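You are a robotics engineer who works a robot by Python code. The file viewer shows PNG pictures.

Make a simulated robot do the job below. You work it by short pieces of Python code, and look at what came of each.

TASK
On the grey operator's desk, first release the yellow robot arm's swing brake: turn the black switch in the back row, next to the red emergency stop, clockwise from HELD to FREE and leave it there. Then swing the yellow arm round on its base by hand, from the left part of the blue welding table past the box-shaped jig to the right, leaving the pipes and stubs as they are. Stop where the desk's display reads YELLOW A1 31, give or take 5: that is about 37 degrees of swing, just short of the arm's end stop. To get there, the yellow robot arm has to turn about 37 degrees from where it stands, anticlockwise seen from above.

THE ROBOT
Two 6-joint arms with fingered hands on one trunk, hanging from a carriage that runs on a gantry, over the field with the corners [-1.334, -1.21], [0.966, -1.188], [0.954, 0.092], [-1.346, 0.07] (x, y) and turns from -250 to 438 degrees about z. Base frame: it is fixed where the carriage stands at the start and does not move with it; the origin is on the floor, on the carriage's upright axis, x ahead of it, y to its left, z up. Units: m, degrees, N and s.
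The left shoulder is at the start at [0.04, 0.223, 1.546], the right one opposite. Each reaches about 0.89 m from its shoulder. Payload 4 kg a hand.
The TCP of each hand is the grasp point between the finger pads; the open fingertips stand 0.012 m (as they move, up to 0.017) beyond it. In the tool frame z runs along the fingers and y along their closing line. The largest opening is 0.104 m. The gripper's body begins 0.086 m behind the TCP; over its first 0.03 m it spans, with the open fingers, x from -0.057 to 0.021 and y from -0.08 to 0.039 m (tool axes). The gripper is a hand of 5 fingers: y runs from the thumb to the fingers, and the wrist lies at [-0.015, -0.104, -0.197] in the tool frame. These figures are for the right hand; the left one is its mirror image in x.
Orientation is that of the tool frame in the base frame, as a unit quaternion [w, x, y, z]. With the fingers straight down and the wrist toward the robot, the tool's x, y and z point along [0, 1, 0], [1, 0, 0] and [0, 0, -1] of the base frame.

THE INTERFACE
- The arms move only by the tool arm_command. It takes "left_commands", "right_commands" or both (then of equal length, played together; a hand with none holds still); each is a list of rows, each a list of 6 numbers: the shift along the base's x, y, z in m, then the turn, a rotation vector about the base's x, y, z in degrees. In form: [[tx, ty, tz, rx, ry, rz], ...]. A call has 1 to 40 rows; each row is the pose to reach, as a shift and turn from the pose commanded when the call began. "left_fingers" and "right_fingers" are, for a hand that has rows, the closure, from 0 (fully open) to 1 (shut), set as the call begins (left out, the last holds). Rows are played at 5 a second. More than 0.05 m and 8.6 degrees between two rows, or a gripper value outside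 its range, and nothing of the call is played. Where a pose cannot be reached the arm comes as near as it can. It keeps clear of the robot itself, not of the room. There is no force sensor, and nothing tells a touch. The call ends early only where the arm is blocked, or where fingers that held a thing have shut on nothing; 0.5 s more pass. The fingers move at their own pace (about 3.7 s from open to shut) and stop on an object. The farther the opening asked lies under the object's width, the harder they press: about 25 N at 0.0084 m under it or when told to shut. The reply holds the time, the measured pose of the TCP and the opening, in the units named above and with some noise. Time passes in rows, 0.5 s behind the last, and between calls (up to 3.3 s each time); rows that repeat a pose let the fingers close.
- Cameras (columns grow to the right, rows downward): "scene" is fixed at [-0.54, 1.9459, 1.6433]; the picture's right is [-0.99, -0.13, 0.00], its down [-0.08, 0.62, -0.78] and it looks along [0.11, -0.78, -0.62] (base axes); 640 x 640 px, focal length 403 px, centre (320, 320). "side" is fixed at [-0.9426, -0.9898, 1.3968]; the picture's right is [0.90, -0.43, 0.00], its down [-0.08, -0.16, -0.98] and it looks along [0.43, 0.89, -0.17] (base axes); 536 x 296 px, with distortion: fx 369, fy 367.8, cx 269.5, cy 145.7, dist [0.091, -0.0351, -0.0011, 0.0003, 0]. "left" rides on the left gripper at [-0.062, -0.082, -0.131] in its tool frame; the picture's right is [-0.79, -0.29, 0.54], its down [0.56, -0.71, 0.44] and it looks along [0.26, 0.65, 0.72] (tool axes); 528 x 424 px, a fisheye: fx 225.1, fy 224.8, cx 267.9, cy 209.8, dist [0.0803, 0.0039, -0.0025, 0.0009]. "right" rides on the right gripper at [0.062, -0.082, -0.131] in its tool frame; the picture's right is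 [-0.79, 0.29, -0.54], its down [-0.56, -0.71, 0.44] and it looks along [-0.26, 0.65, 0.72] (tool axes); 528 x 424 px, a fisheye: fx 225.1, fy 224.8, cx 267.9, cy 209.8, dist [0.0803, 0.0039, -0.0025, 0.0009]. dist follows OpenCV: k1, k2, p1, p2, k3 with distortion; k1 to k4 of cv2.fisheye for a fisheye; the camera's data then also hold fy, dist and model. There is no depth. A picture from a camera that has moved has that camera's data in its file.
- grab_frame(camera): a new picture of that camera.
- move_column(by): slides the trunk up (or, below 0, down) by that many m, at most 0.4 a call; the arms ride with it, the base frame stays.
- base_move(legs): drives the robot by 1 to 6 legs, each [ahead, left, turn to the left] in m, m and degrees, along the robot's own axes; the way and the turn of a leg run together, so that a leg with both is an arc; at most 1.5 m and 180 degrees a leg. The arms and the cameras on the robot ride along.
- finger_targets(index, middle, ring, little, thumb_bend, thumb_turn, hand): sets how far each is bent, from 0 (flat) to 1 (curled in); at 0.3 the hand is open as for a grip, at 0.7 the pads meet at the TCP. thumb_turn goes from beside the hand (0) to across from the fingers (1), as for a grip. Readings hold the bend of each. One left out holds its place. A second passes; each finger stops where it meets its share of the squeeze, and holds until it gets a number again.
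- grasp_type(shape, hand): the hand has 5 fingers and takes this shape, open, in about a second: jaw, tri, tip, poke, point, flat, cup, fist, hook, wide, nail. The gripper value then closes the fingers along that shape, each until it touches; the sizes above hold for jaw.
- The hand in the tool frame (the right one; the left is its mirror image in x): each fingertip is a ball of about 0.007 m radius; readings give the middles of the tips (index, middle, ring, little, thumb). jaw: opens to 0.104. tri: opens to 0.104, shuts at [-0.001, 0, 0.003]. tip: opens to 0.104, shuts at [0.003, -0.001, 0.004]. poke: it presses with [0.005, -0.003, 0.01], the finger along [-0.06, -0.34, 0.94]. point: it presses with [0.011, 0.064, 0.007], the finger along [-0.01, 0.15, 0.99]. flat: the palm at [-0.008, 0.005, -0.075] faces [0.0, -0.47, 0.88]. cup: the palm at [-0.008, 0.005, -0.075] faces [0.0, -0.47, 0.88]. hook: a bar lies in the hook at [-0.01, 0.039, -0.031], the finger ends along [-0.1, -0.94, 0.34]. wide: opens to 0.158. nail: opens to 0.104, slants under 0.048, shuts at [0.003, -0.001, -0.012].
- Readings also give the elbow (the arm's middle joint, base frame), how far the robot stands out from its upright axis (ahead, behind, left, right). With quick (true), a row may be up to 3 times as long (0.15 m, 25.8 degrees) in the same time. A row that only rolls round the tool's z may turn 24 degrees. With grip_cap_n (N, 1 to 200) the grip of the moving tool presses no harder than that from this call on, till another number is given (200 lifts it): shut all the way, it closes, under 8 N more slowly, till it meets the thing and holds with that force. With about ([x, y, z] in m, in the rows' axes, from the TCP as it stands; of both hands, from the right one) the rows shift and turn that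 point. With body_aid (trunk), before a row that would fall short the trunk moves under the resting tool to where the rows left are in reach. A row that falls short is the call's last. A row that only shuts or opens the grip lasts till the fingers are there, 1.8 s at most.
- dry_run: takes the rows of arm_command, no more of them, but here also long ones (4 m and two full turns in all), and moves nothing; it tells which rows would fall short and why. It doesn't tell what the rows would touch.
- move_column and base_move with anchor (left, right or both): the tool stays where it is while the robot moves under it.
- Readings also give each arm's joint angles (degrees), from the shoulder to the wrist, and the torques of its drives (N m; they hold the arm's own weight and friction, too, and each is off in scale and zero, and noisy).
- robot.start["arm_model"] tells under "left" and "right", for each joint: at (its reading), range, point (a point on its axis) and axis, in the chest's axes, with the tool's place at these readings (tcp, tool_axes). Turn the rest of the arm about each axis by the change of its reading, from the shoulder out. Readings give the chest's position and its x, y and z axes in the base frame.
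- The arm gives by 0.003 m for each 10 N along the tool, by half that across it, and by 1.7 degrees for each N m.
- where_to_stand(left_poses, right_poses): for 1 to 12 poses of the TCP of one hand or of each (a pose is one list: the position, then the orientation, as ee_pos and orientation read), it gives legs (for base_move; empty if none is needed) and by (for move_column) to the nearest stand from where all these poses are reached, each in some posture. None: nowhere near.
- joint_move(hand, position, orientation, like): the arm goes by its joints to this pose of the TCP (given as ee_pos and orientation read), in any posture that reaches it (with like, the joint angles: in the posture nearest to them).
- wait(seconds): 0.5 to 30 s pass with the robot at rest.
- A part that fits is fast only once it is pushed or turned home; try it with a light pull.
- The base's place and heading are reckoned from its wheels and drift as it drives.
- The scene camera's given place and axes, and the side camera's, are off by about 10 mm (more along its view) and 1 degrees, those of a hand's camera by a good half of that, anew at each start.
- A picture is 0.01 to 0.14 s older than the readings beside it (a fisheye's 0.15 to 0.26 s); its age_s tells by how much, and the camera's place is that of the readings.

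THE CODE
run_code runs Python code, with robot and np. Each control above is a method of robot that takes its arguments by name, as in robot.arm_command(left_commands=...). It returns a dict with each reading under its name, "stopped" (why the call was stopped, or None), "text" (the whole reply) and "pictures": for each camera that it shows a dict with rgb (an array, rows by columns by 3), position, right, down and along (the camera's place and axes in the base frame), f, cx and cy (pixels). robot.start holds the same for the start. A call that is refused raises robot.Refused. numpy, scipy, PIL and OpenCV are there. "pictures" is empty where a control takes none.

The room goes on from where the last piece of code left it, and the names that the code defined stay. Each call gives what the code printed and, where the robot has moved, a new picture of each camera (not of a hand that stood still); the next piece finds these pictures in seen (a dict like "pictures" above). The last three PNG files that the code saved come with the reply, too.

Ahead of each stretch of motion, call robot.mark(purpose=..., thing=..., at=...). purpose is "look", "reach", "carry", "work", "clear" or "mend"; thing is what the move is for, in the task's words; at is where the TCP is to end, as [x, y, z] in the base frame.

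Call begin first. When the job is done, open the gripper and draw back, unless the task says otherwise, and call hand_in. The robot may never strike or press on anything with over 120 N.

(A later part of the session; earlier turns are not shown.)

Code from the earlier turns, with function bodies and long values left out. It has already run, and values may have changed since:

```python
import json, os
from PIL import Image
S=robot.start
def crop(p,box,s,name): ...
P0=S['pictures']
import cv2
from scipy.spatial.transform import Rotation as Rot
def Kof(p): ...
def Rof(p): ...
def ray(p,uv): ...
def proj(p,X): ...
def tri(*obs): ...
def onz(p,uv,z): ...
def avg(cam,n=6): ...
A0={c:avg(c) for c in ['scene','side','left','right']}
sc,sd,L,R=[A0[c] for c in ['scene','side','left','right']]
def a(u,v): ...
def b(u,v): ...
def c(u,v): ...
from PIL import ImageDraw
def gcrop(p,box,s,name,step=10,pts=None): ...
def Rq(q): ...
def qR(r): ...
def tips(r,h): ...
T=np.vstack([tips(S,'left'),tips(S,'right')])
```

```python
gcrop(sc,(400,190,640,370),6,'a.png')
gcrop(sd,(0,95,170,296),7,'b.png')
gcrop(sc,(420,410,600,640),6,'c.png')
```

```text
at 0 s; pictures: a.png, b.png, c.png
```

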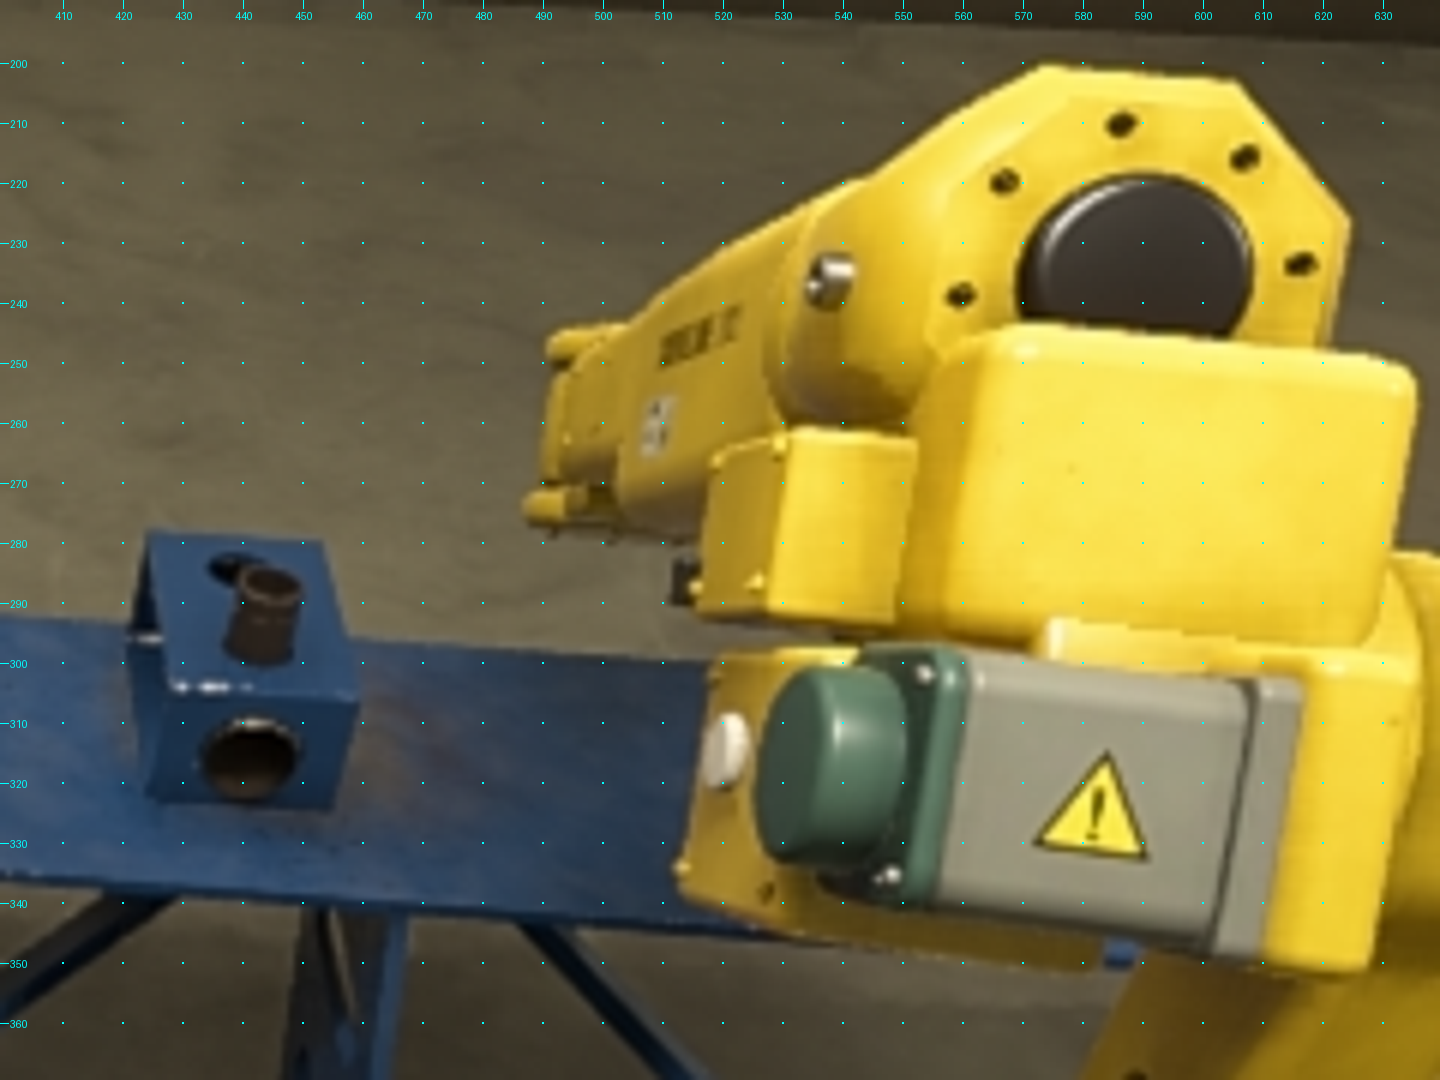

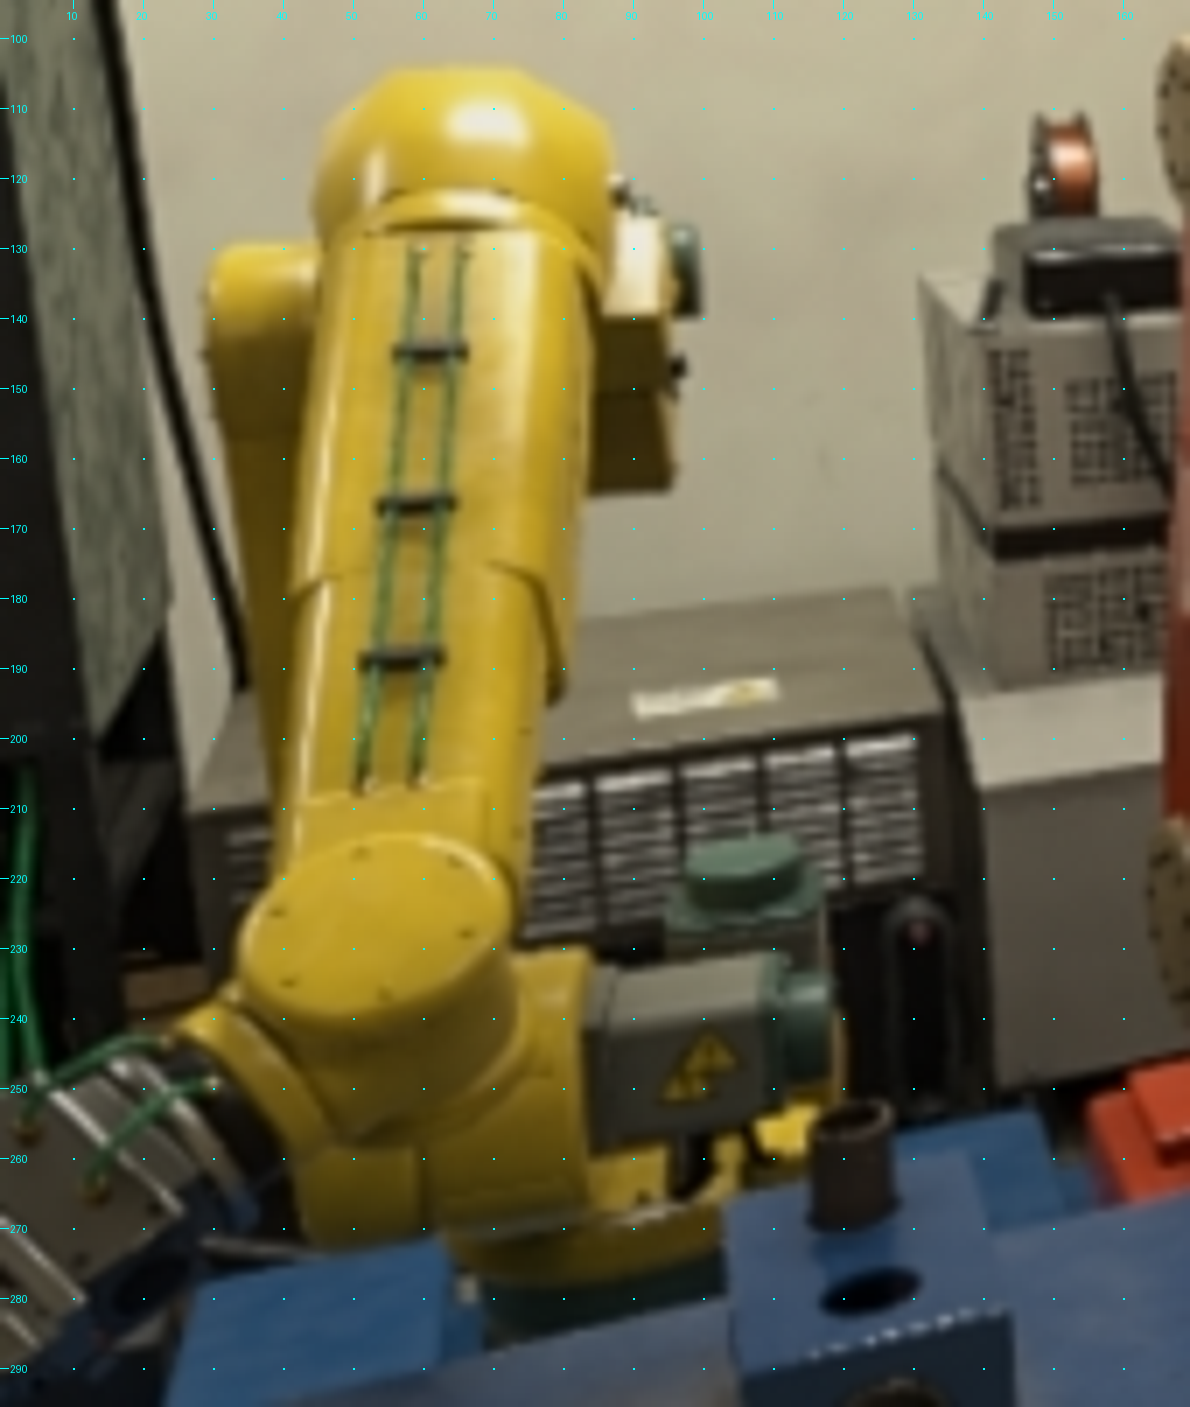

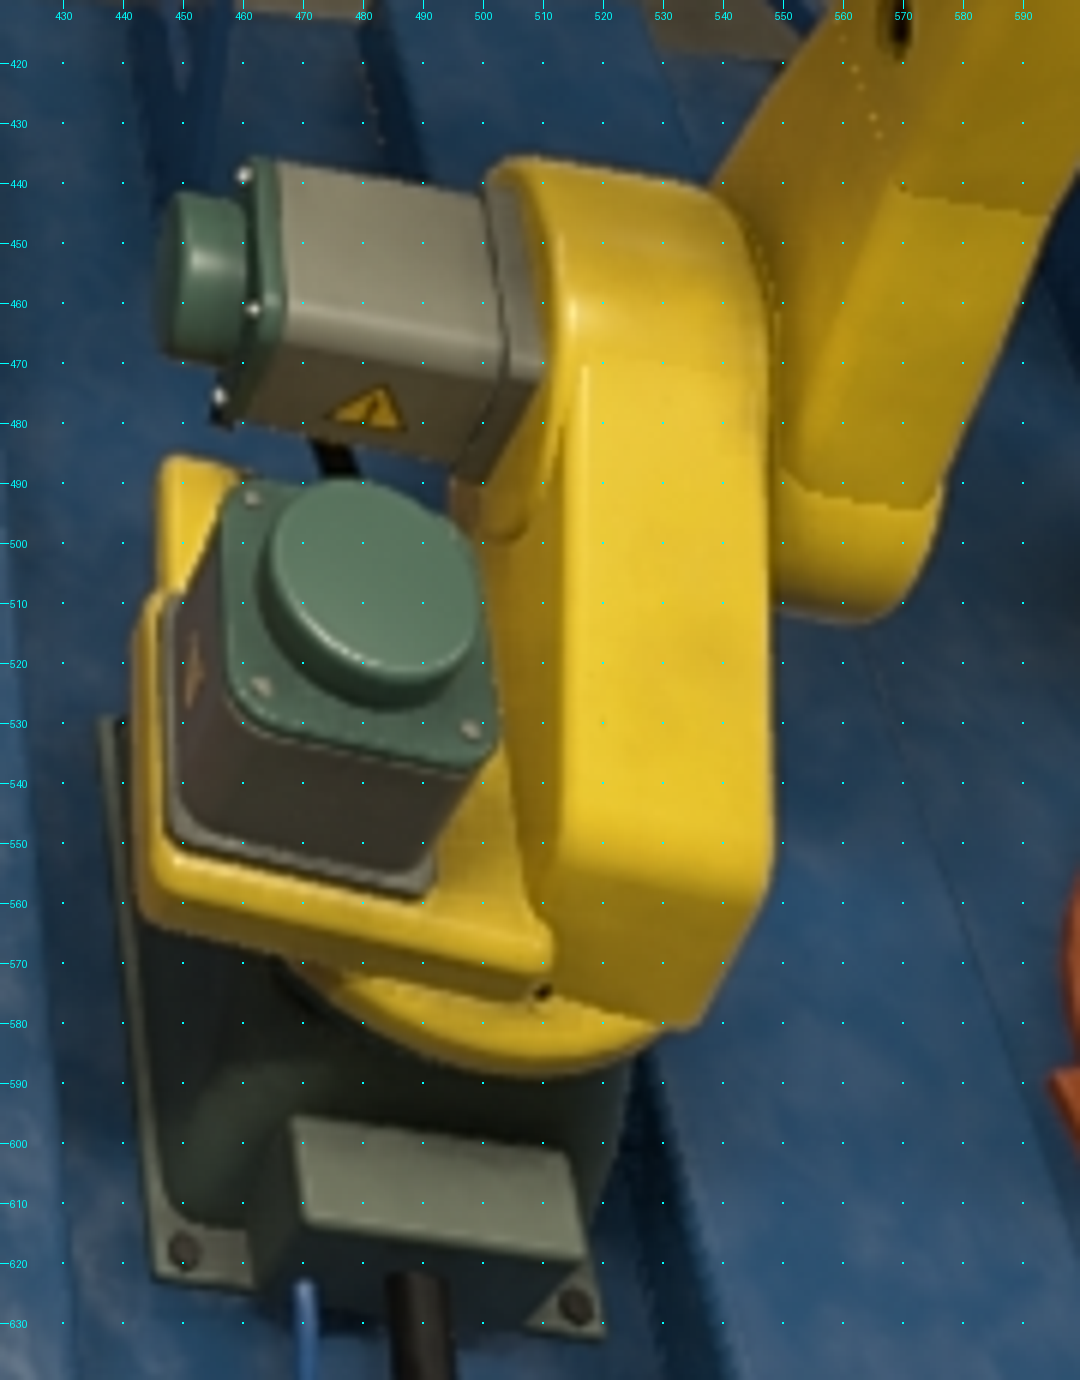

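```python
from scipy.optimize import least_squares
for k in A0: A0[k]['cam']=k
CAMS=['scene','side','left','right']
def corr(p,x=None):
    if x is None: x=COR[p['cam']]
    q=dict(p); R0=Rof(p); R1=Rot.from_rotvec(x[:3]).as_matrix()@R0
    q['right'],q['down'],q['along']=R1; q['position']=np.array(p['position'])+R0.T@x[3:6]; return q
PTS={
'green':[(sd,(417.8,178.0)),(L,(313.8,133.3))],
'minus':[(sc,(140.6,196)),(sd,(430.2,176.3)),(L,(289.3,108.2))],
'plus':[(sc,(124.2,195)),(sd,(442,174.4)),(L,(272.8,92.3)),(R,(45.8,172.8))],
'black':[(sc,(108,194)),(sd,(453.5,172.3)),(L,(261,81.5)),(R,(108,124.5))],
'blue':[(sc,(92,193.1)),(sd,(465,170.6)),(L,(251.2,73.2)),(R,(155,93.5))],
'grey':[(L,(244.5,67.5)),(R,(187,75.7))],
'yel':[(sd,(484.5,167.3)),(L,(238.8,62.3)),(R,(209,64.5))],
'ora':[(sd,(494.5,165.6)),(L,(234,58.3)),(R,(227.5,55.8))],
'esb':[(sc,(127.7,224)),(sd,(378.2,167.8))],
'esh':[(sc,(124.8,214.3)),(sd,(378,159.8))],
'sw1':[(sc,(94.5,219.9)),(sd,(399.2,163.8))],
'mid1':[(sc,(140.3,205.2)),(sd,(405.8,173.2))],
'mid2':[(sc,(114.8,203.8)),(sd,(423.3,170.7)),(L,(231,131.5))],
'mid3':[(sc,(89.3,202.7)),(sd,(440.5,168.2)),(R,(67.3,74))],
'stub':[(sc,(444.5,286.8)),(sd,(120.8,254.5))],
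'hole':[(sc,(439.3,284.3)),(sd,(123.5,279))],
'j1':[(sc,(424,278)),(sd,(143.8,281.5))],
'j2':[(sc,(453.3,279.7)),(sd,(105.5,289.5))],
'j3':[(sc,(459.5,306.3)),(sd,(103,265))],
'j4':[(sc,(427.5,304)),(sd,(137.8,258.6))],
'motor1':[(sc,(481.7,505.8)),(sd,(105.3,216.5))],
'bolt':[(sc,(536,236.8)),(sd,(88.5,121.8))],
'oct1':[(sc,(573,200.3)),(sd,(74,104))],
'oct2':[(sc,(606,203)),(sd,(55.5,104.3))],
'motor2':[(sc,(447.5,455)),(sd,(118,241))],
}
KN=[(sc,(146.6,169.9),T[9],.7),(sc,(123,170.4),T[5],.7),(sc,(188.8,195.3),T[4],.7),(sd,(371.2,168),T[4],.7),(sd,(476.3,174.3),T[9],.7),
    (L,(318.5,10.5),T[5],1.5),(L,(358.5,10),T[9],1.5),(L,(258,194),T[0],3),(L,(240,206.5),T[1],3),(L,(294.5,333),T[4],3)]
def ba(verbose=True):
    global COR,X3
    names=list(PTS); x0=np.concatenate([np.zeros(24)]+[tri(*PTS[n])[0] for n in names])
    def res(x):
        C={c:x[6*i:6*i+6] for i,c in enumerate(CAMS)}; r=[]
        for i,cn in enumerate(CAMS):
            s=1 if i<2 else .55
            r+=list(C[cn][:3]/np.radians(.7*s))+list(C[cn][3:]/(np.array([.007,.007,.012])*s))
        cache={}
        def cc(p):
            if id(p) not in cache: cache[id(p)]=corr(p,C[p['cam']])
            return cache[id(p)]
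        for i,n in enumerate(names):
            for p,uv in PTS[n]: r+=list((proj(cc(p),x[24+3*i:27+3*i])[0]-uv)/.5)
        for p,uv,X,s in KN: r+=list((proj(cc(p),X)[0]-uv)/s)
        return np.array(r)
    s=least_squares(res,x0,loss='soft_l1',f_scale=2); x=s.x
    COR={c:x[6*i:6*i+6] for i,c in enumerate(CAMS)}; X3={n:x[24+3*i:27+3*i] for i,n in enumerate(names)}
    for cn in CAMS: print(cn,np.degrees(COR[cn][:3]),COR[cn][3:])
    if verbose:
        for n in names: print(n,X3[n],[np.round(np.linalg.norm(proj(corr(p),X3[n])[0]-uv),1).item() for p,uv in PTS[n]])
        print([np.round(proj(corr(p),X)[0]-uv,1).tolist() for p,uv,X,s in KN])
ba()
csc,csd,cL,cR=map(corr,(sc,sd,L,R))
print('disp top right',tri((csd,(420.5,124.3)),(cL,(97.3,118.5))))
for uv in [(94,238),(88,242)]: print('disp foot',onz(csc,uv,0.92))
print('wrist top',tri((csc,(490.5,247)),(csd,(72.5,224))))
print('wrist bottom',tri((csc,(486.5,274)),(csd,(73,243))))
```

```text
scene [ 0.1927 -0.2857 -0.1665] [0.0026 0.0005 0.0016]
side [ 0.2477 -0.112  -0.3365] [ 0.0004 -0.0023 -0.0006]
left [-0.2002 -0.1992 -0.2428] [ 0.0022  0.0024 -0.0008]
right [-0.0462  0.0712 -0.258 ] [-0.002   0.0001 -0.0065]
green [0.432  0.251  0.9277] [0.3, 0.1]
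minus [0.5137 0.2512 0.9286] [0.5, 0.3, 0.3]
plus [0.5927 0.2515 0.929 ] [0.4, 0.3, 0.3, 0.0]
black [0.6729 0.2517 0.9283] [0.1, 0.4, 0.1, 0.1]
blue [0.7538 0.2526 0.9288] [0.5, 0.1, 0.3, 0.2]
grey [0.8318 0.2541 0.9272] [0.3, 0.2]
yel [0.8982 0.2539 0.9296] [0.1, 0.1, 0.1]
ora [0.9752 0.2548 0.9296] [0.3, 0.1, 0.1]
esb [0.4367 0.5205 0.9182] [0.1, 0.2]
esh [0.4344 0.5227 0.9617] [0.2, 0.3]
sw1 [0.5812 0.5171 0.926 ] [0.1, 0.2]
mid1 [0.4631 0.3527 0.9262] [0.2, 0.3]
mid2 [0.5821 0.3539 0.9261] [0.3, 0.3, 0.0]
mid3 [0.7011 0.3537 0.9243] [0.8, 0.3, 0.3]
stub [-0.8732  0.5093  0.7152] [0.0, 0.0]
hole [-0.8732  0.4101  0.6622] [0.4, 0.3]
j1 [-0.8094  0.3624  0.6594] [0.0, 0.0]
j2 [-0.9362  0.3654  0.6629] [0.2, 0.1]
j3 [-0.9372  0.5636  0.6616] [0.0, 0.0]
j4 [-0.8089  0.5606  0.6589] [0.2, 0.2]
motor1 [-0.9023  1.3623  0.5852] [0.1, 0.1]
bolt [-0.9441  1.0034  1.1946] [0.1, 0.3]
oct1 [-0.9975  0.9945  1.2841] [0.2, 0.5]
oct2 [-1.0688  0.9953  1.2822] [0.0, 0.1]
motor2 [-0.8525  1.1599  0.5013] [0.0, 0.0]
[[0.3, 0.4], [0.2, -0.1], [0.2, 0.2], [-0.2, 0.0], [0.0, -0.3], [0.3, 0.0], [0.1, -0.6], [0.0, 0.9], [-0.0, 0.4], [-1.2, -0.6]]
disp top right (array([0.8589, 0.6435, 1.1149]), [0.0032, 0.0005])
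disp foot [0.5008 0.658  0.92  ]
disp foot [0.5049 0.6914 0.92  ]
wrist top (array([-1.0219,  0.4667,  0.8861]), [0.0014, 0.0011])
wrist bottom (array([-1.0251,  0.515 ,  0.7941]), [0.0054, 0.0049])
at 0 s; pictures: none, as the robot has not moved
```

```python
gcrop(R,(35,10,205,95),8,'a.png')
for z in [0.945,0.95,0.955,0.96]:
    p1=onz(cR,(47.8,51),z);p2=onz(cR,(85,52),z); print(z,p1,p2,(p1+p2)/2,np.linalg.norm(p1-p2),np.degrees(np.arctan2(*(p1-p2)[1::-1])))
def topview(p,z,x0,x1,y0,y1,res=0.0005):
    xs=np.arange(x0,x1,res); ys=np.arange(y1,y0,-res); X,Y=np.meshgrid(xs,ys)
    uv=proj(p,np.stack([X.ravel(),Y.ravel(),np.full(X.size,z)],1)).astype(np.float32)
    return cv2.remap(p['rgb'],uv[:,0].reshape(X.shape),uv[:,1].reshape(X.shape),cv2.INTER_CUBIC)
Image.fromarray(topview(csc,0.918,0.35,0.85,0.18,0.7)).save('b.png')
Image.fromarray(topview(cR,0.918,0.5,1.05,0.18,0.6)).save('c.png')
def down(az,tilt=0):
    # tool y points along azimuth az; tilt>0 leans the fingers toward +y(tool)
    y=np.array([np.cos(np.radians(az)),np.sin(np.radians(az)),0]); z=np.array([0,0,-1.])
    t=np.radians(tilt); z2=z*np.cos(t)+y*np.sin(t); y2=y*np.cos(t)-z*np.sin(t)
    return Rot.from_matrix(np.stack([np.cross(y2,z2),y2,z2],1))
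K=np.array([0.581,0.517,0.945])
for h in ['left','right']:
    print(h,robot.where_to_stand(**{h+'_poses':[list(K)+qR(down(az)) for az in (40,10,-20,-50)]+[list(K+[0,0,.08])+qR(down(az)) for az in (40,-50)]})['text'])
```

```text
0.945 [0.6942 0.3838 0.945 ] [0.7277 0.3538 0.945 ] [0.7109 0.3688 0.945 ] 0.04500208120301732 138.18062715061484
0.95 [0.6895 0.3762 0.95  ] [0.7221 0.3471 0.95  ] [0.7058 0.3617 0.95  ] 0.04369420983096384 138.18062715061487
0.955 [0.6848 0.3686 0.955 ] [0.7164 0.3404 0.955 ] [0.7006 0.3545 0.955 ] 0.04238633845891035 138.1806271506149
0.96 [0.6802 0.361  0.96  ] [0.7108 0.3336 0.96  ] [0.6955 0.3473 0.96  ] 0.041078467086856855 138.18062715061473
left legs: [[0.1528, 0.0808, 0.0]]
by: -0.1
right legs: [[0.0778, 0.0801, 0.0], [0.0, 0.0, 90.0]]
by: -0.3
at 0 s; pictures: scene, side, a.png, b.png, c.png
```

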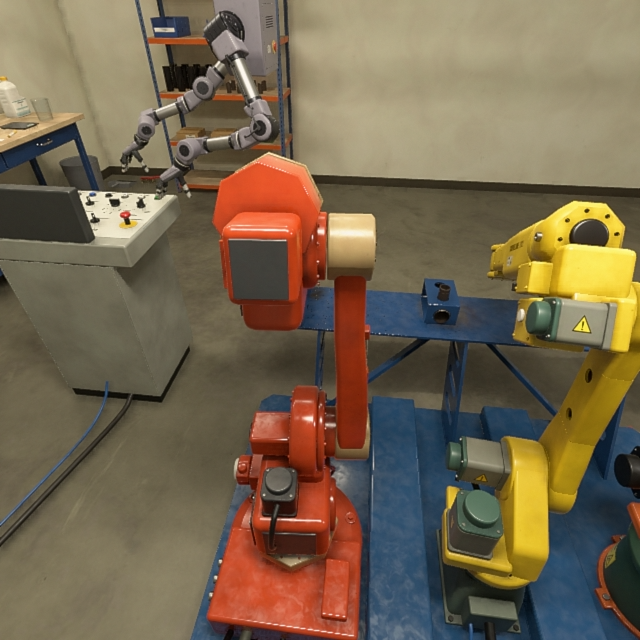

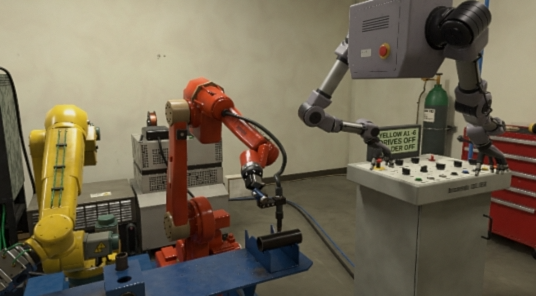

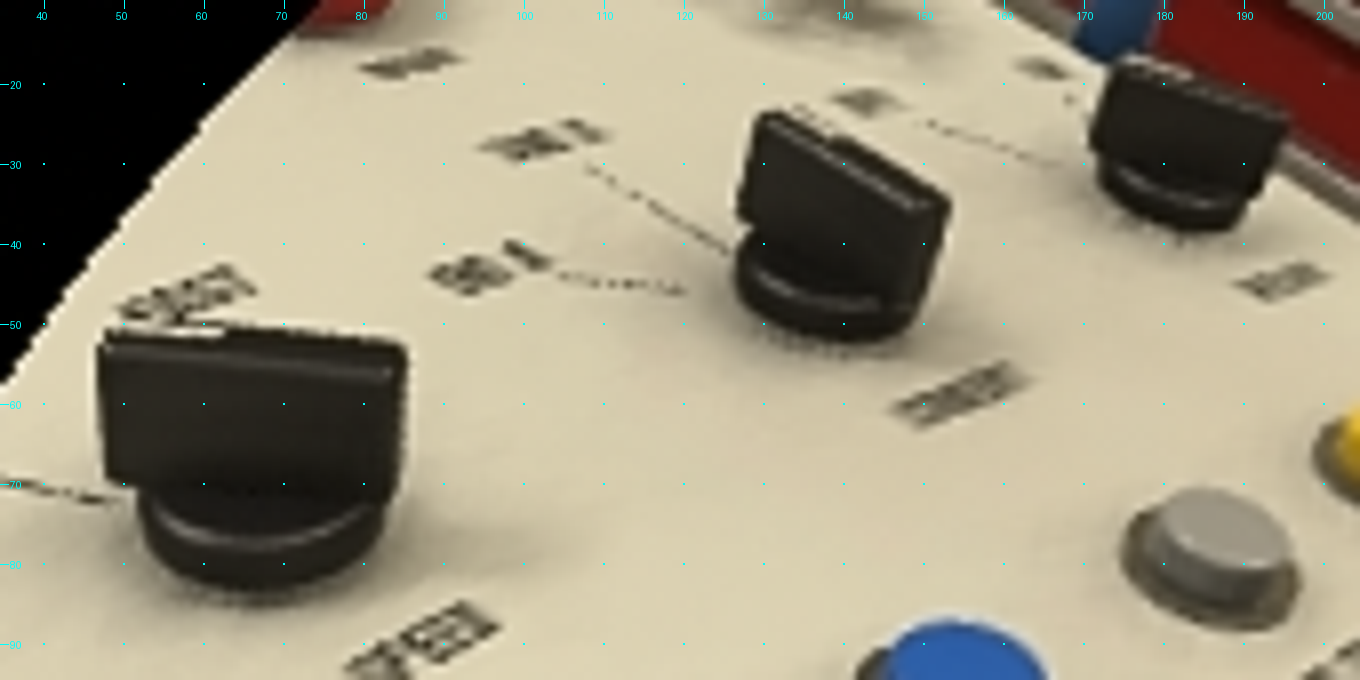

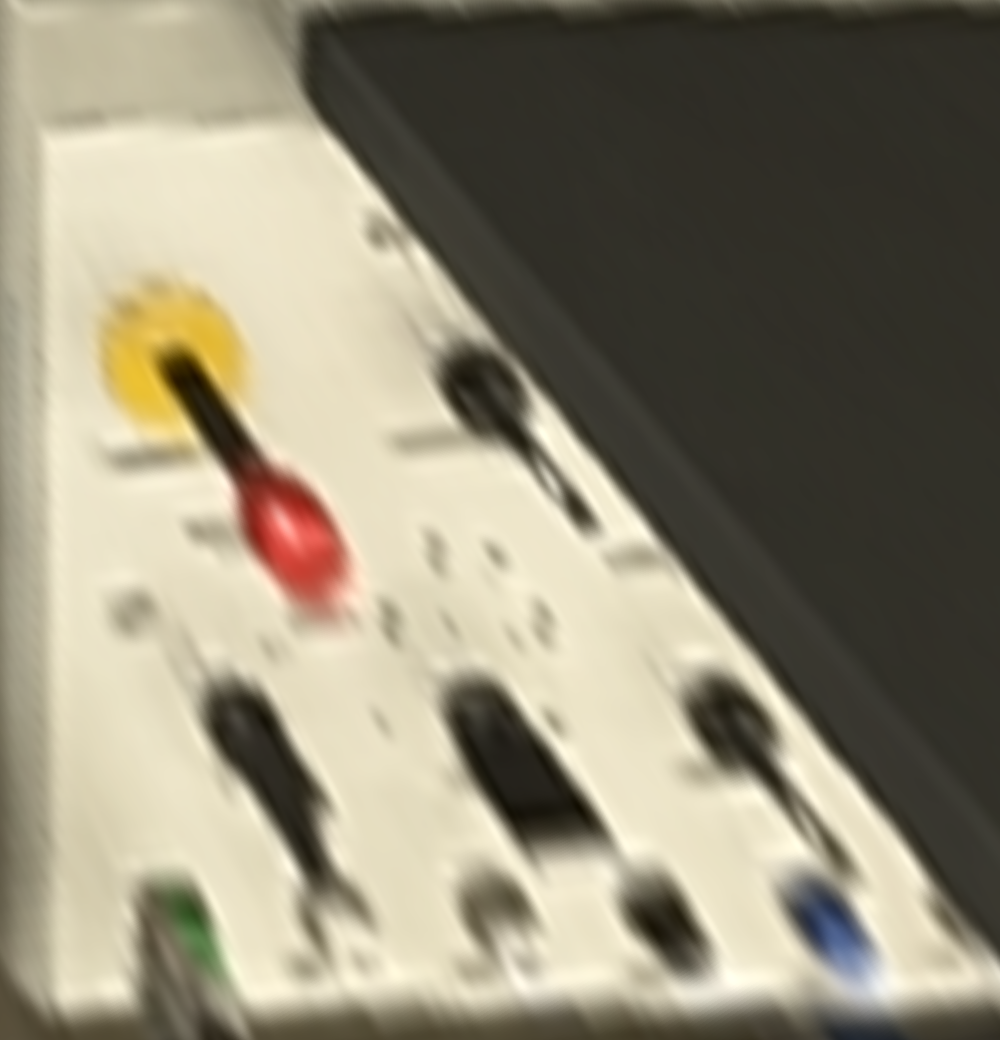

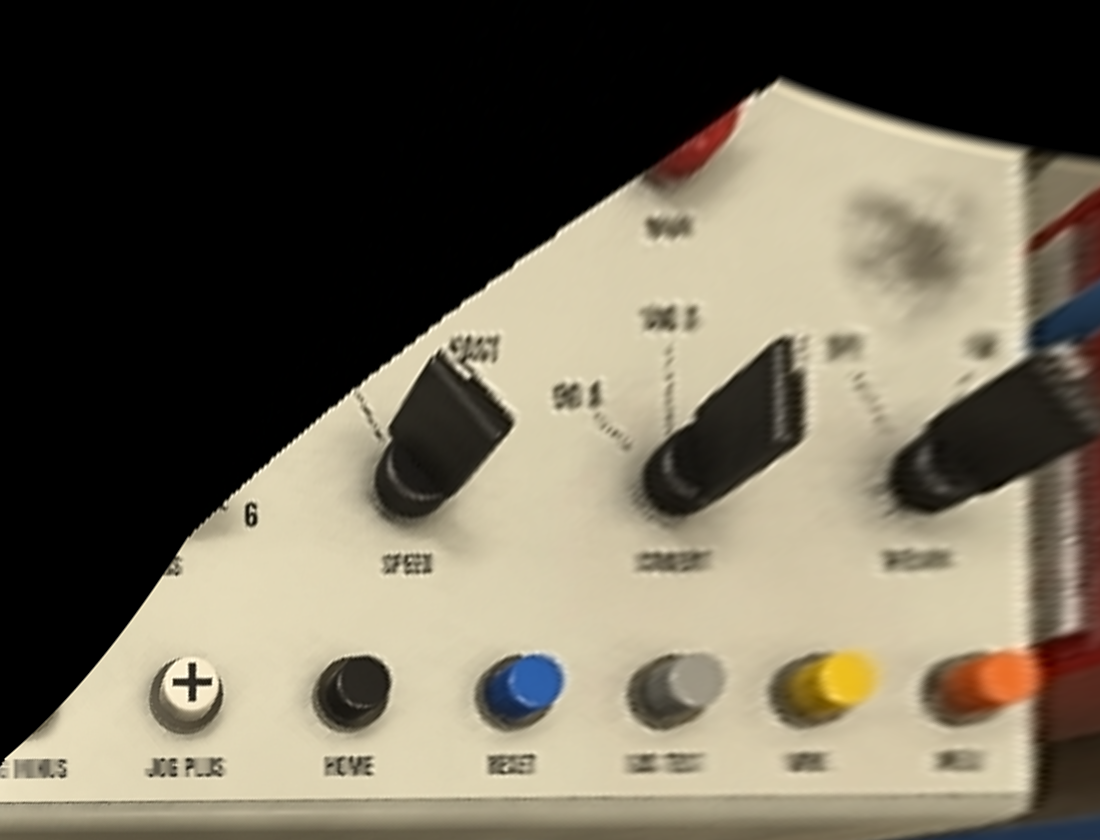

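```python
AM=S['arm_model']; JI=[0,1,3,4,5,6]
def fk(h,q,full=False):
    m=AM[h]; Rm=np.eye(3); t=np.zeros(3); pts=[]
    for i in range(7):
        p=np.array(m['point'][i]); pts.append(Rm@p+t)
        if i==2: continue
        ax=np.array(m['axis'][i]); ax=ax/np.linalg.norm(ax)
        Ri=Rot.from_rotvec(ax*np.radians(q[i]-m['at'][i])).as_matrix()
        t=t+Rm@(p-Ri@p); Rm=Rm@Ri
    P=Rm@np.array(m['tcp'])+t; O=Rm@np.array(m['tool_axes']).T
    return (P,O,np.array(pts)) if full else (P,O)
def ik(h,P,O,base,q0):
    # base=(x,y,heading,chest z)
    Rb=Rot.from_euler('z',base[2],degrees=True); Pl=Rb.inv().apply(np.array(P)-[base[0],base[1],base[3]]); Ol=(Rb.inv()*O).as_matrix()
    rg=np.array(AM[h]['range'])[JI]
    def f(x):
        q=np.zeros(7);q[JI]=x; p,o=fk(h,q)
        return np.concatenate([(p-Pl)*1000,np.degrees(Rot.from_matrix(o@Ol.T).as_rotvec())*3])
    s=least_squares(f,np.clip(np.array(q0)[JI],rg[:,0]+.01,rg[:,1]-.01),bounds=(rg[:,0],rg[:,1]))
    q=np.zeros(7);q[JI]=s.x; return q,np.linalg.norm(s.fun)
for base in [(0,0,0,1.546),(0,0,0,1.42),(0.15,0.05,0,1.546),(0.22,0.06,0,1.546),(0.26,0.06,0,1.546)]:
    q=S['left_joint angles']; print(base)
    for dz,az in [(.08,30),(0,30),(0,0),(0,-35),(.08,-35)]:
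        q,e=ik('left',K+[0,0,dz],down(az),base,q); print('  ',dz,az,q.round(0),round(e,1))
```

```text
(0, 0, 0, 1.546)
   0.08 30 [ 24.  22.   0.  59.   5. -50.  25.] 0.0
   0 30 [ 33.  18.   0.  28.   1. -28.  24.] 0.0
   0 0 [ 42.  24.   0.  18.  48. -32. -45.] 4.2
   0 -35 [ 42.  27.   0.  20.  60. -48. -83.] 34.8
   0.08 -35 [ 49.  30.   0.  20.  58. -61. -79.] 5.3
(0, 0, 0, 1.42)
   0.08 30 [ 23.  27.   0.  81.  10. -72.  26.] 0.0
   0 30 [ 22.  24.   0.  69.   7. -58.  25.] 0.0
   0 0 [ 24.  30.   0.  67.  36. -57. -14.] 0.0
   0 -35 [ 40.  33.   0.  43.  58. -70. -65.] 0.0
   0.08 -35 [ 36.  37.   0.  62.  59. -78. -52.] 0.0
(0.15, 0.05, 0, 1.546)
   0.08 30 [ -9.  26.   0.  98.   3. -58.  41.] 0.0
   0 30 [ -6.  20.   0.  81.  -2. -44.  39.] 0.0
   0 0 [ -6.  28.   0.  82.  32. -40.  -6.] 0.0
   0 -35 [  2.  35.   0.  72.  67. -54. -59.] 0.0
   0.08 -35 [ -5.  44.   0.  90.  68. -56. -44.] 0.0
(0.22, 0.06, 0, 1.546)
   0.08 30 [-23.  30.   0. 108.   0. -55.  50.] 0.0
   0 30 [-18.  22.   0.  91.  -5. -43.  45.] 0.0
   0 0 [-20.  31.   0.  93.  29. -35.   2.] 0.0
   0 -35 [-14.  40.   0.  86.  71. -47. -53.] 0.0
   0.08 -35 [-23.  53.   0. 102.  72. -42. -37.] 0.0
(0.26, 0.06, 0, 1.546)
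   0.08 30 [-32.  34.   0. 112.  -2. -52.  57.] 0.0
   0 30 [-26.  24.   0.  95.  -7. -40.  50.] 0.0
   0 0 [-28.  33.   0.  97.  27. -31.   7.] 0.0
   0 -35 [-22.  44.   0.  92.  74. -41. -52.] 0.0
   0.08 -35 [-35.  61.   0. 107.  75. -31. -34.] 0.0
at 0 s; pictures: none, as the robot has not moved
```

```python
from scipy.interpolate import PchipInterpolator
from scipy.spatial.transform import Slerp
last=S
def pose(h,r=None):
    r=r or last; return np.array(r[h+'_ee_pos']),Rq(r[h+'_orientation'])
def mkrows(p0,o0,wps,v=0.035,w=7.0,n=None):
    Ps=np.array([p0]+[np.array(x[0],float) for x in wps]); Os=[o0]+[x[1] for x in wps]
    seg=[max(np.linalg.norm(Ps[i+1]-Ps[i])/v,np.degrees((Os[i+1]*Os[i].inv()).magnitude())/w,.3) for i in range(len(wps))]
    ts=np.concatenate([[0],np.cumsum(seg)]); f=PchipInterpolator(ts,Ps); g=Slerp(ts,Rot.concatenate(Os))
    N=n or max(2,int(np.ceil(ts[-1]*1.2)))
    while True:
        u=np.arange(1,N+1)/N; u=np.clip((0.55*u+0.45*(3*u**2-2*u**3))*ts[-1],0,ts[-1])
        P=f(u);O=g(u)
        rows=np.hstack([P-p0,np.degrees((O*o0.inv()).as_rotvec())])
        d=np.diff(np.vstack([np.zeros(6),rows]),axis=0)
        if n or (np.linalg.norm(d[:,:3],axis=1).max()<0.048 and np.linalg.norm(d[:,3:],axis=1).max()<8.4): return rows.tolist()
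        N+=1
def show(r,h='left'):
    print('t',r['t'],'stopped',r['stopped'],'base',r['robot x, y, heading'],r['chest position'])
    for k in ['ee_pos','orientation','opening','bend','fingertips','joint angles','joint torques','elbow']: print('  ',h,k,r.get(h+'_'+k))
def go(h,wps,v=0.035,w=7.0,frm=None,n=None,**kw):
    global last
    p0,o0=frm or pose(h); last=robot.arm_command(**{h+'_commands':mkrows(p0,o0,wps,v,w,n)},**kw); show(last,h); return last
def cap(cam,n=5):
    p=avg(cam,n); p['cam']=cam; return p
H=np.array([0.565,0.50,1.03])
robot.mark(purpose='reach',thing='black brake switch next to the red emergency stop',at=[0.581,0.517,0.945])
last=robot.grasp_type(shape='tri',hand='left'); show(last)
go('left',[((0.32,0.365,1.02),down(8)),(H-[0.15,0.05,0],down(30))],left_fingers=0.45)
last=robot.base_move(legs=[[0.15,0.05,0]]); show(last)
L1=cap('left'); r1=last
gcrop(L1,(130,100,400,370),4,'a.png',step=20)
Image.fromarray(topview(corr(L1),0.918,0.38,0.85,0.3,0.7)).save('b.png')
```

```text
t 0.9 stopped None base [0.0025, 0.0004, -0.2] [-0.0008, 0.0002, 1.5462]
   left ee_pos [0.2912, 0.3429, 0.9807]
   left orientation [-0.001, 0.707, 0.707, 0.0]
   left opening 0.1038
   left bend [0.3, 0.3, 0.92, 0.92, 0.3, 0.98]
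   left fingertips [[-0.0112, 0.0579, 0.0036], [0.0098, 0.0596, 0.0037], [0.0247, -0.0072, -0.0499], [0.0417, -0.0102, -0.0543], [0.0003, -0.0593, 0.0018]]
   left joint angles [-34.0, 17.3, 0.0, 114.4, 8.1, -42.9, 10.5]
   left joint torques [-0.57, 4.25, -0.29, 5.71, -1.11, 0.61, 0.03]
   left elbow [-0.1196, 0.3255, 1.2548]
t 2.8 stopped None base [0.0025, 0.0004, -0.2] [-0.0008, 0.0001, 1.5462]
   left ee_pos [0.4161, 0.4486, 1.0312]
   left orientation [0.0, 0.501, 0.866, -0.001]
   left opening 0.056
   left bend [0.48, 0.48, 0.95, 0.96, 0.49, 1.0]
   left fingertips [[-0.0089, 0.0357, 0.003], [0.0098, 0.0358, 0.0039], [0.0259, -0.0082, -0.0555], [0.0425, -0.0105, -0.0616], [0.0005, -0.0356, 0.003]]
   left joint angles [-12.2, 25.3, 0.0, 102.6, 1.0, -59.9, 41.9]
   left joint torques [6.22, 8.31, -0.26, 5.47, -1.51, 0.56, 0.1]
   left elbow [0.0037, 0.3721, 1.2346]
t 4.5 stopped None base [0.151, 0.0506, 0.0] [0.1491, 0.0518, 1.5458]
   left ee_pos [0.5641, 0.501, 1.0322]
   left orientation [0.0, 0.5, 0.866, 0.0]
   left opening 0.0567
   left bend [0.48, 0.48, 0.95, 0.96, 0.49, 1.0]
   left fingertips [[-0.0089, 0.0357, 0.003], [0.0098, 0.0358, 0.0039], [0.0259, -0.0082, -0.0555], [0.0425, -0.0105, -0.0616], [0.0004, -0.037, 0.0031]]
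   left joint angles [-12.3, 25.2, 0.0, 102.7, 0.8, -59.9, 41.8]
   left joint torques [6.42, 7.28, -0.28, 5.46, -1.47, 0.51, 0.05]
   left elbow [0.1516, 0.4187, 1.2341]
at 4 s; pictures: scene, right, left, side, a.png, b.png
```

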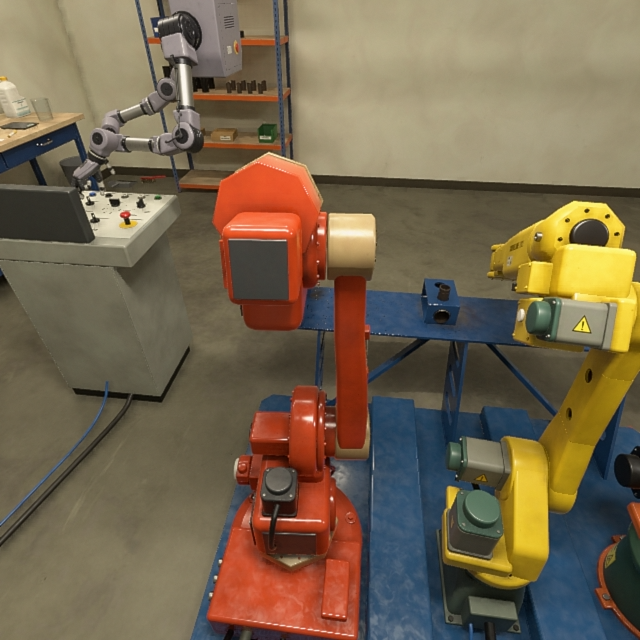

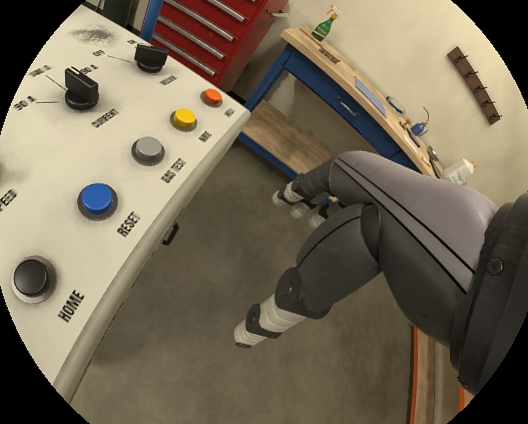

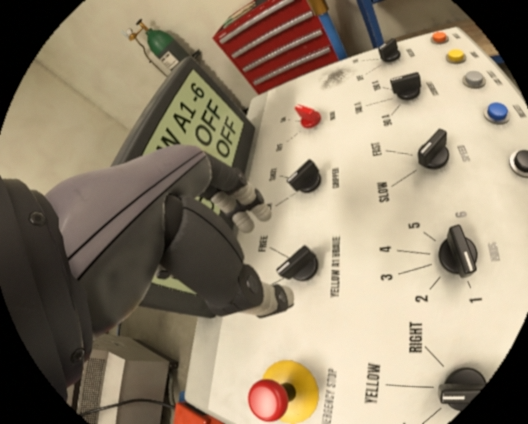

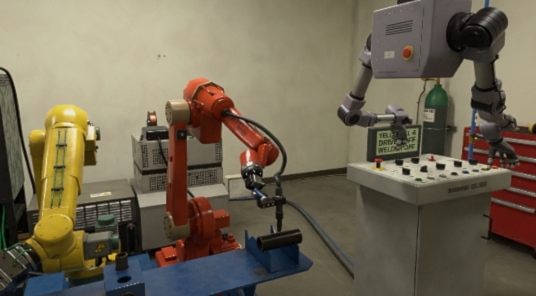

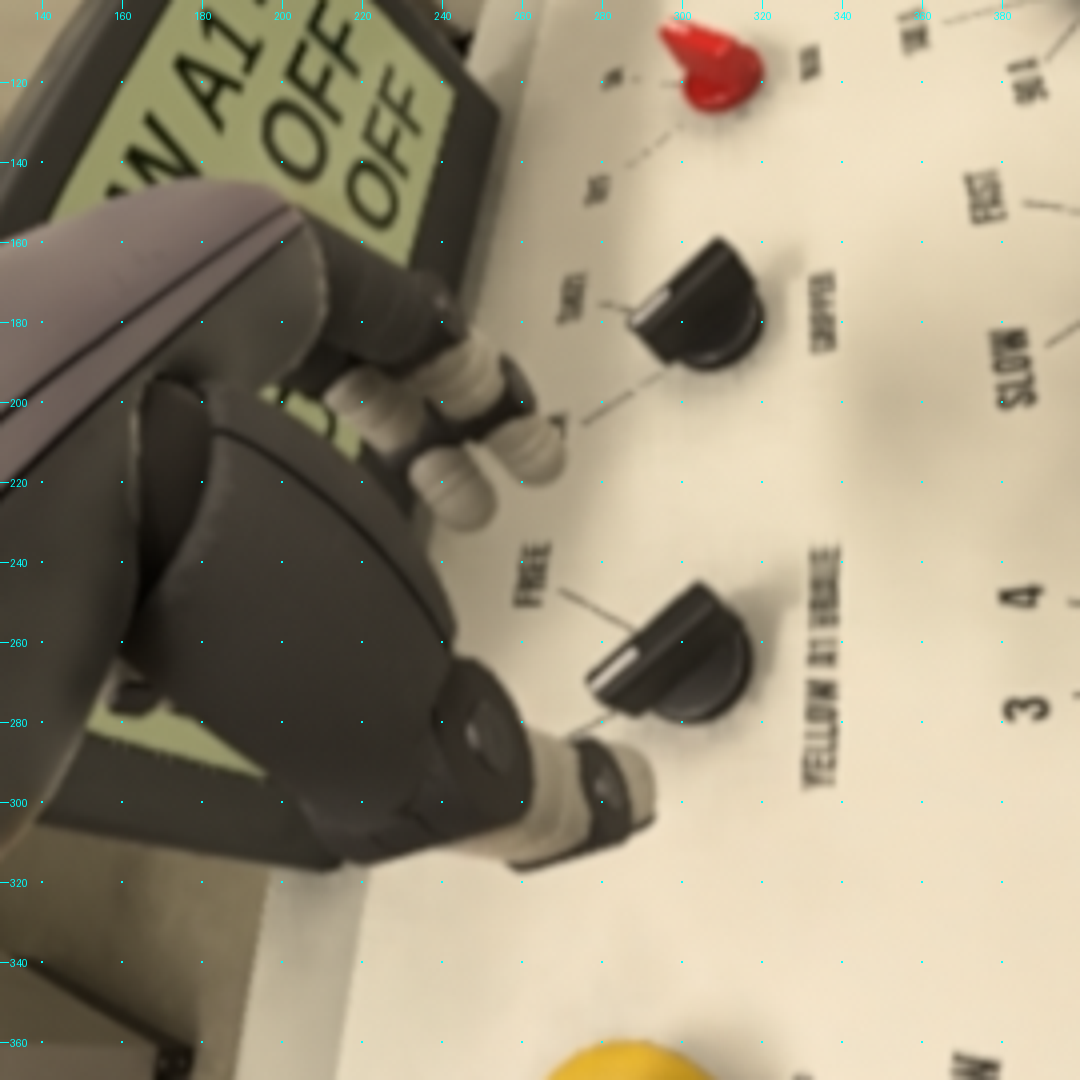

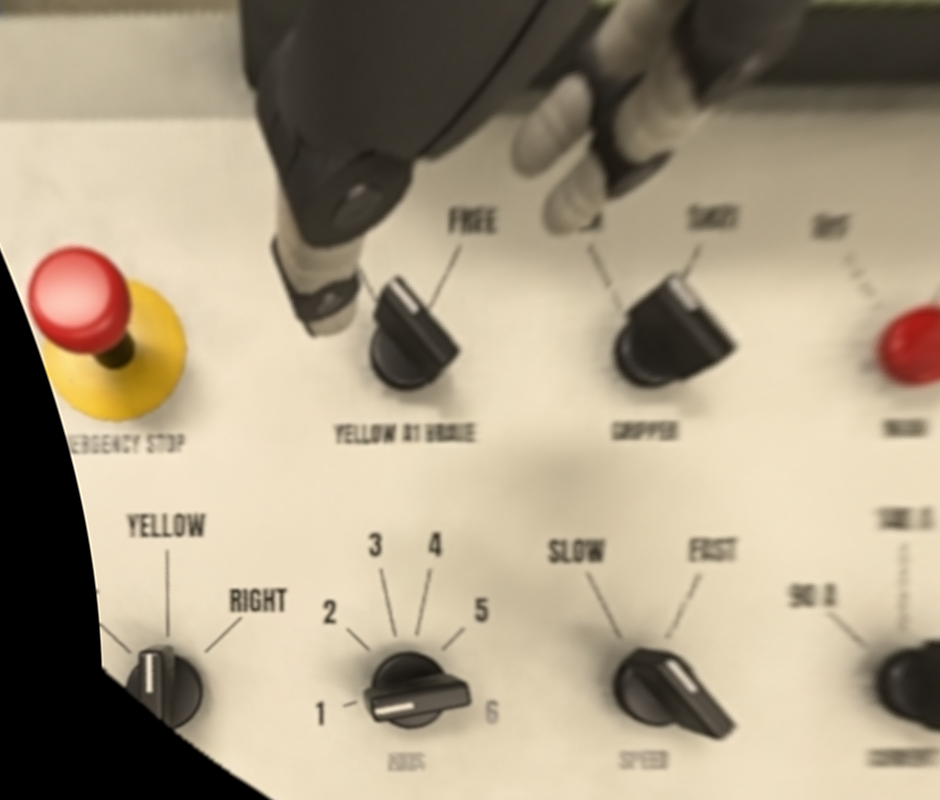

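```python
gcrop(L1,(240,225,340,305),12,'a.png')
gcrop(L1,(400,20,528,300),4,'b.png')
T1=tips(r1,'left'); print(proj(corr(L1),T1))
for n in ['blue','grey','yel','ora','esb','esh','sw1','mid1','mid2','mid3']: print(n,proj(corr(L1),X3[n]))
Image.fromarray(topview(corr(L1),0.952,0.533,0.633,0.47,0.57,res=0.0001)).save('c.png')
```

```text
[[261.3671 213.0315]
 [244.972  225.644 ]
 [179.3953 256.9925]
 [154.9443 269.982 ]
 [281.2236 299.4114]]
blue [[499.4944 106.5508]]
grey [[473.905   73.3733]]
yel [[456.5549  50.7495]]
ora [[439.2136  32.4867]]
esb [[291.1976 392.9683]]
esh [[267.001  403.8379]]
sw1 [[305.2606 265.4392]]
mid1 [[468.2804 389.8445]]
mid2 [[460.5939 254.0398]]
mid3 [[436.3293 154.8509]]
at 4 s; pictures: a.png, b.png, c.png
```

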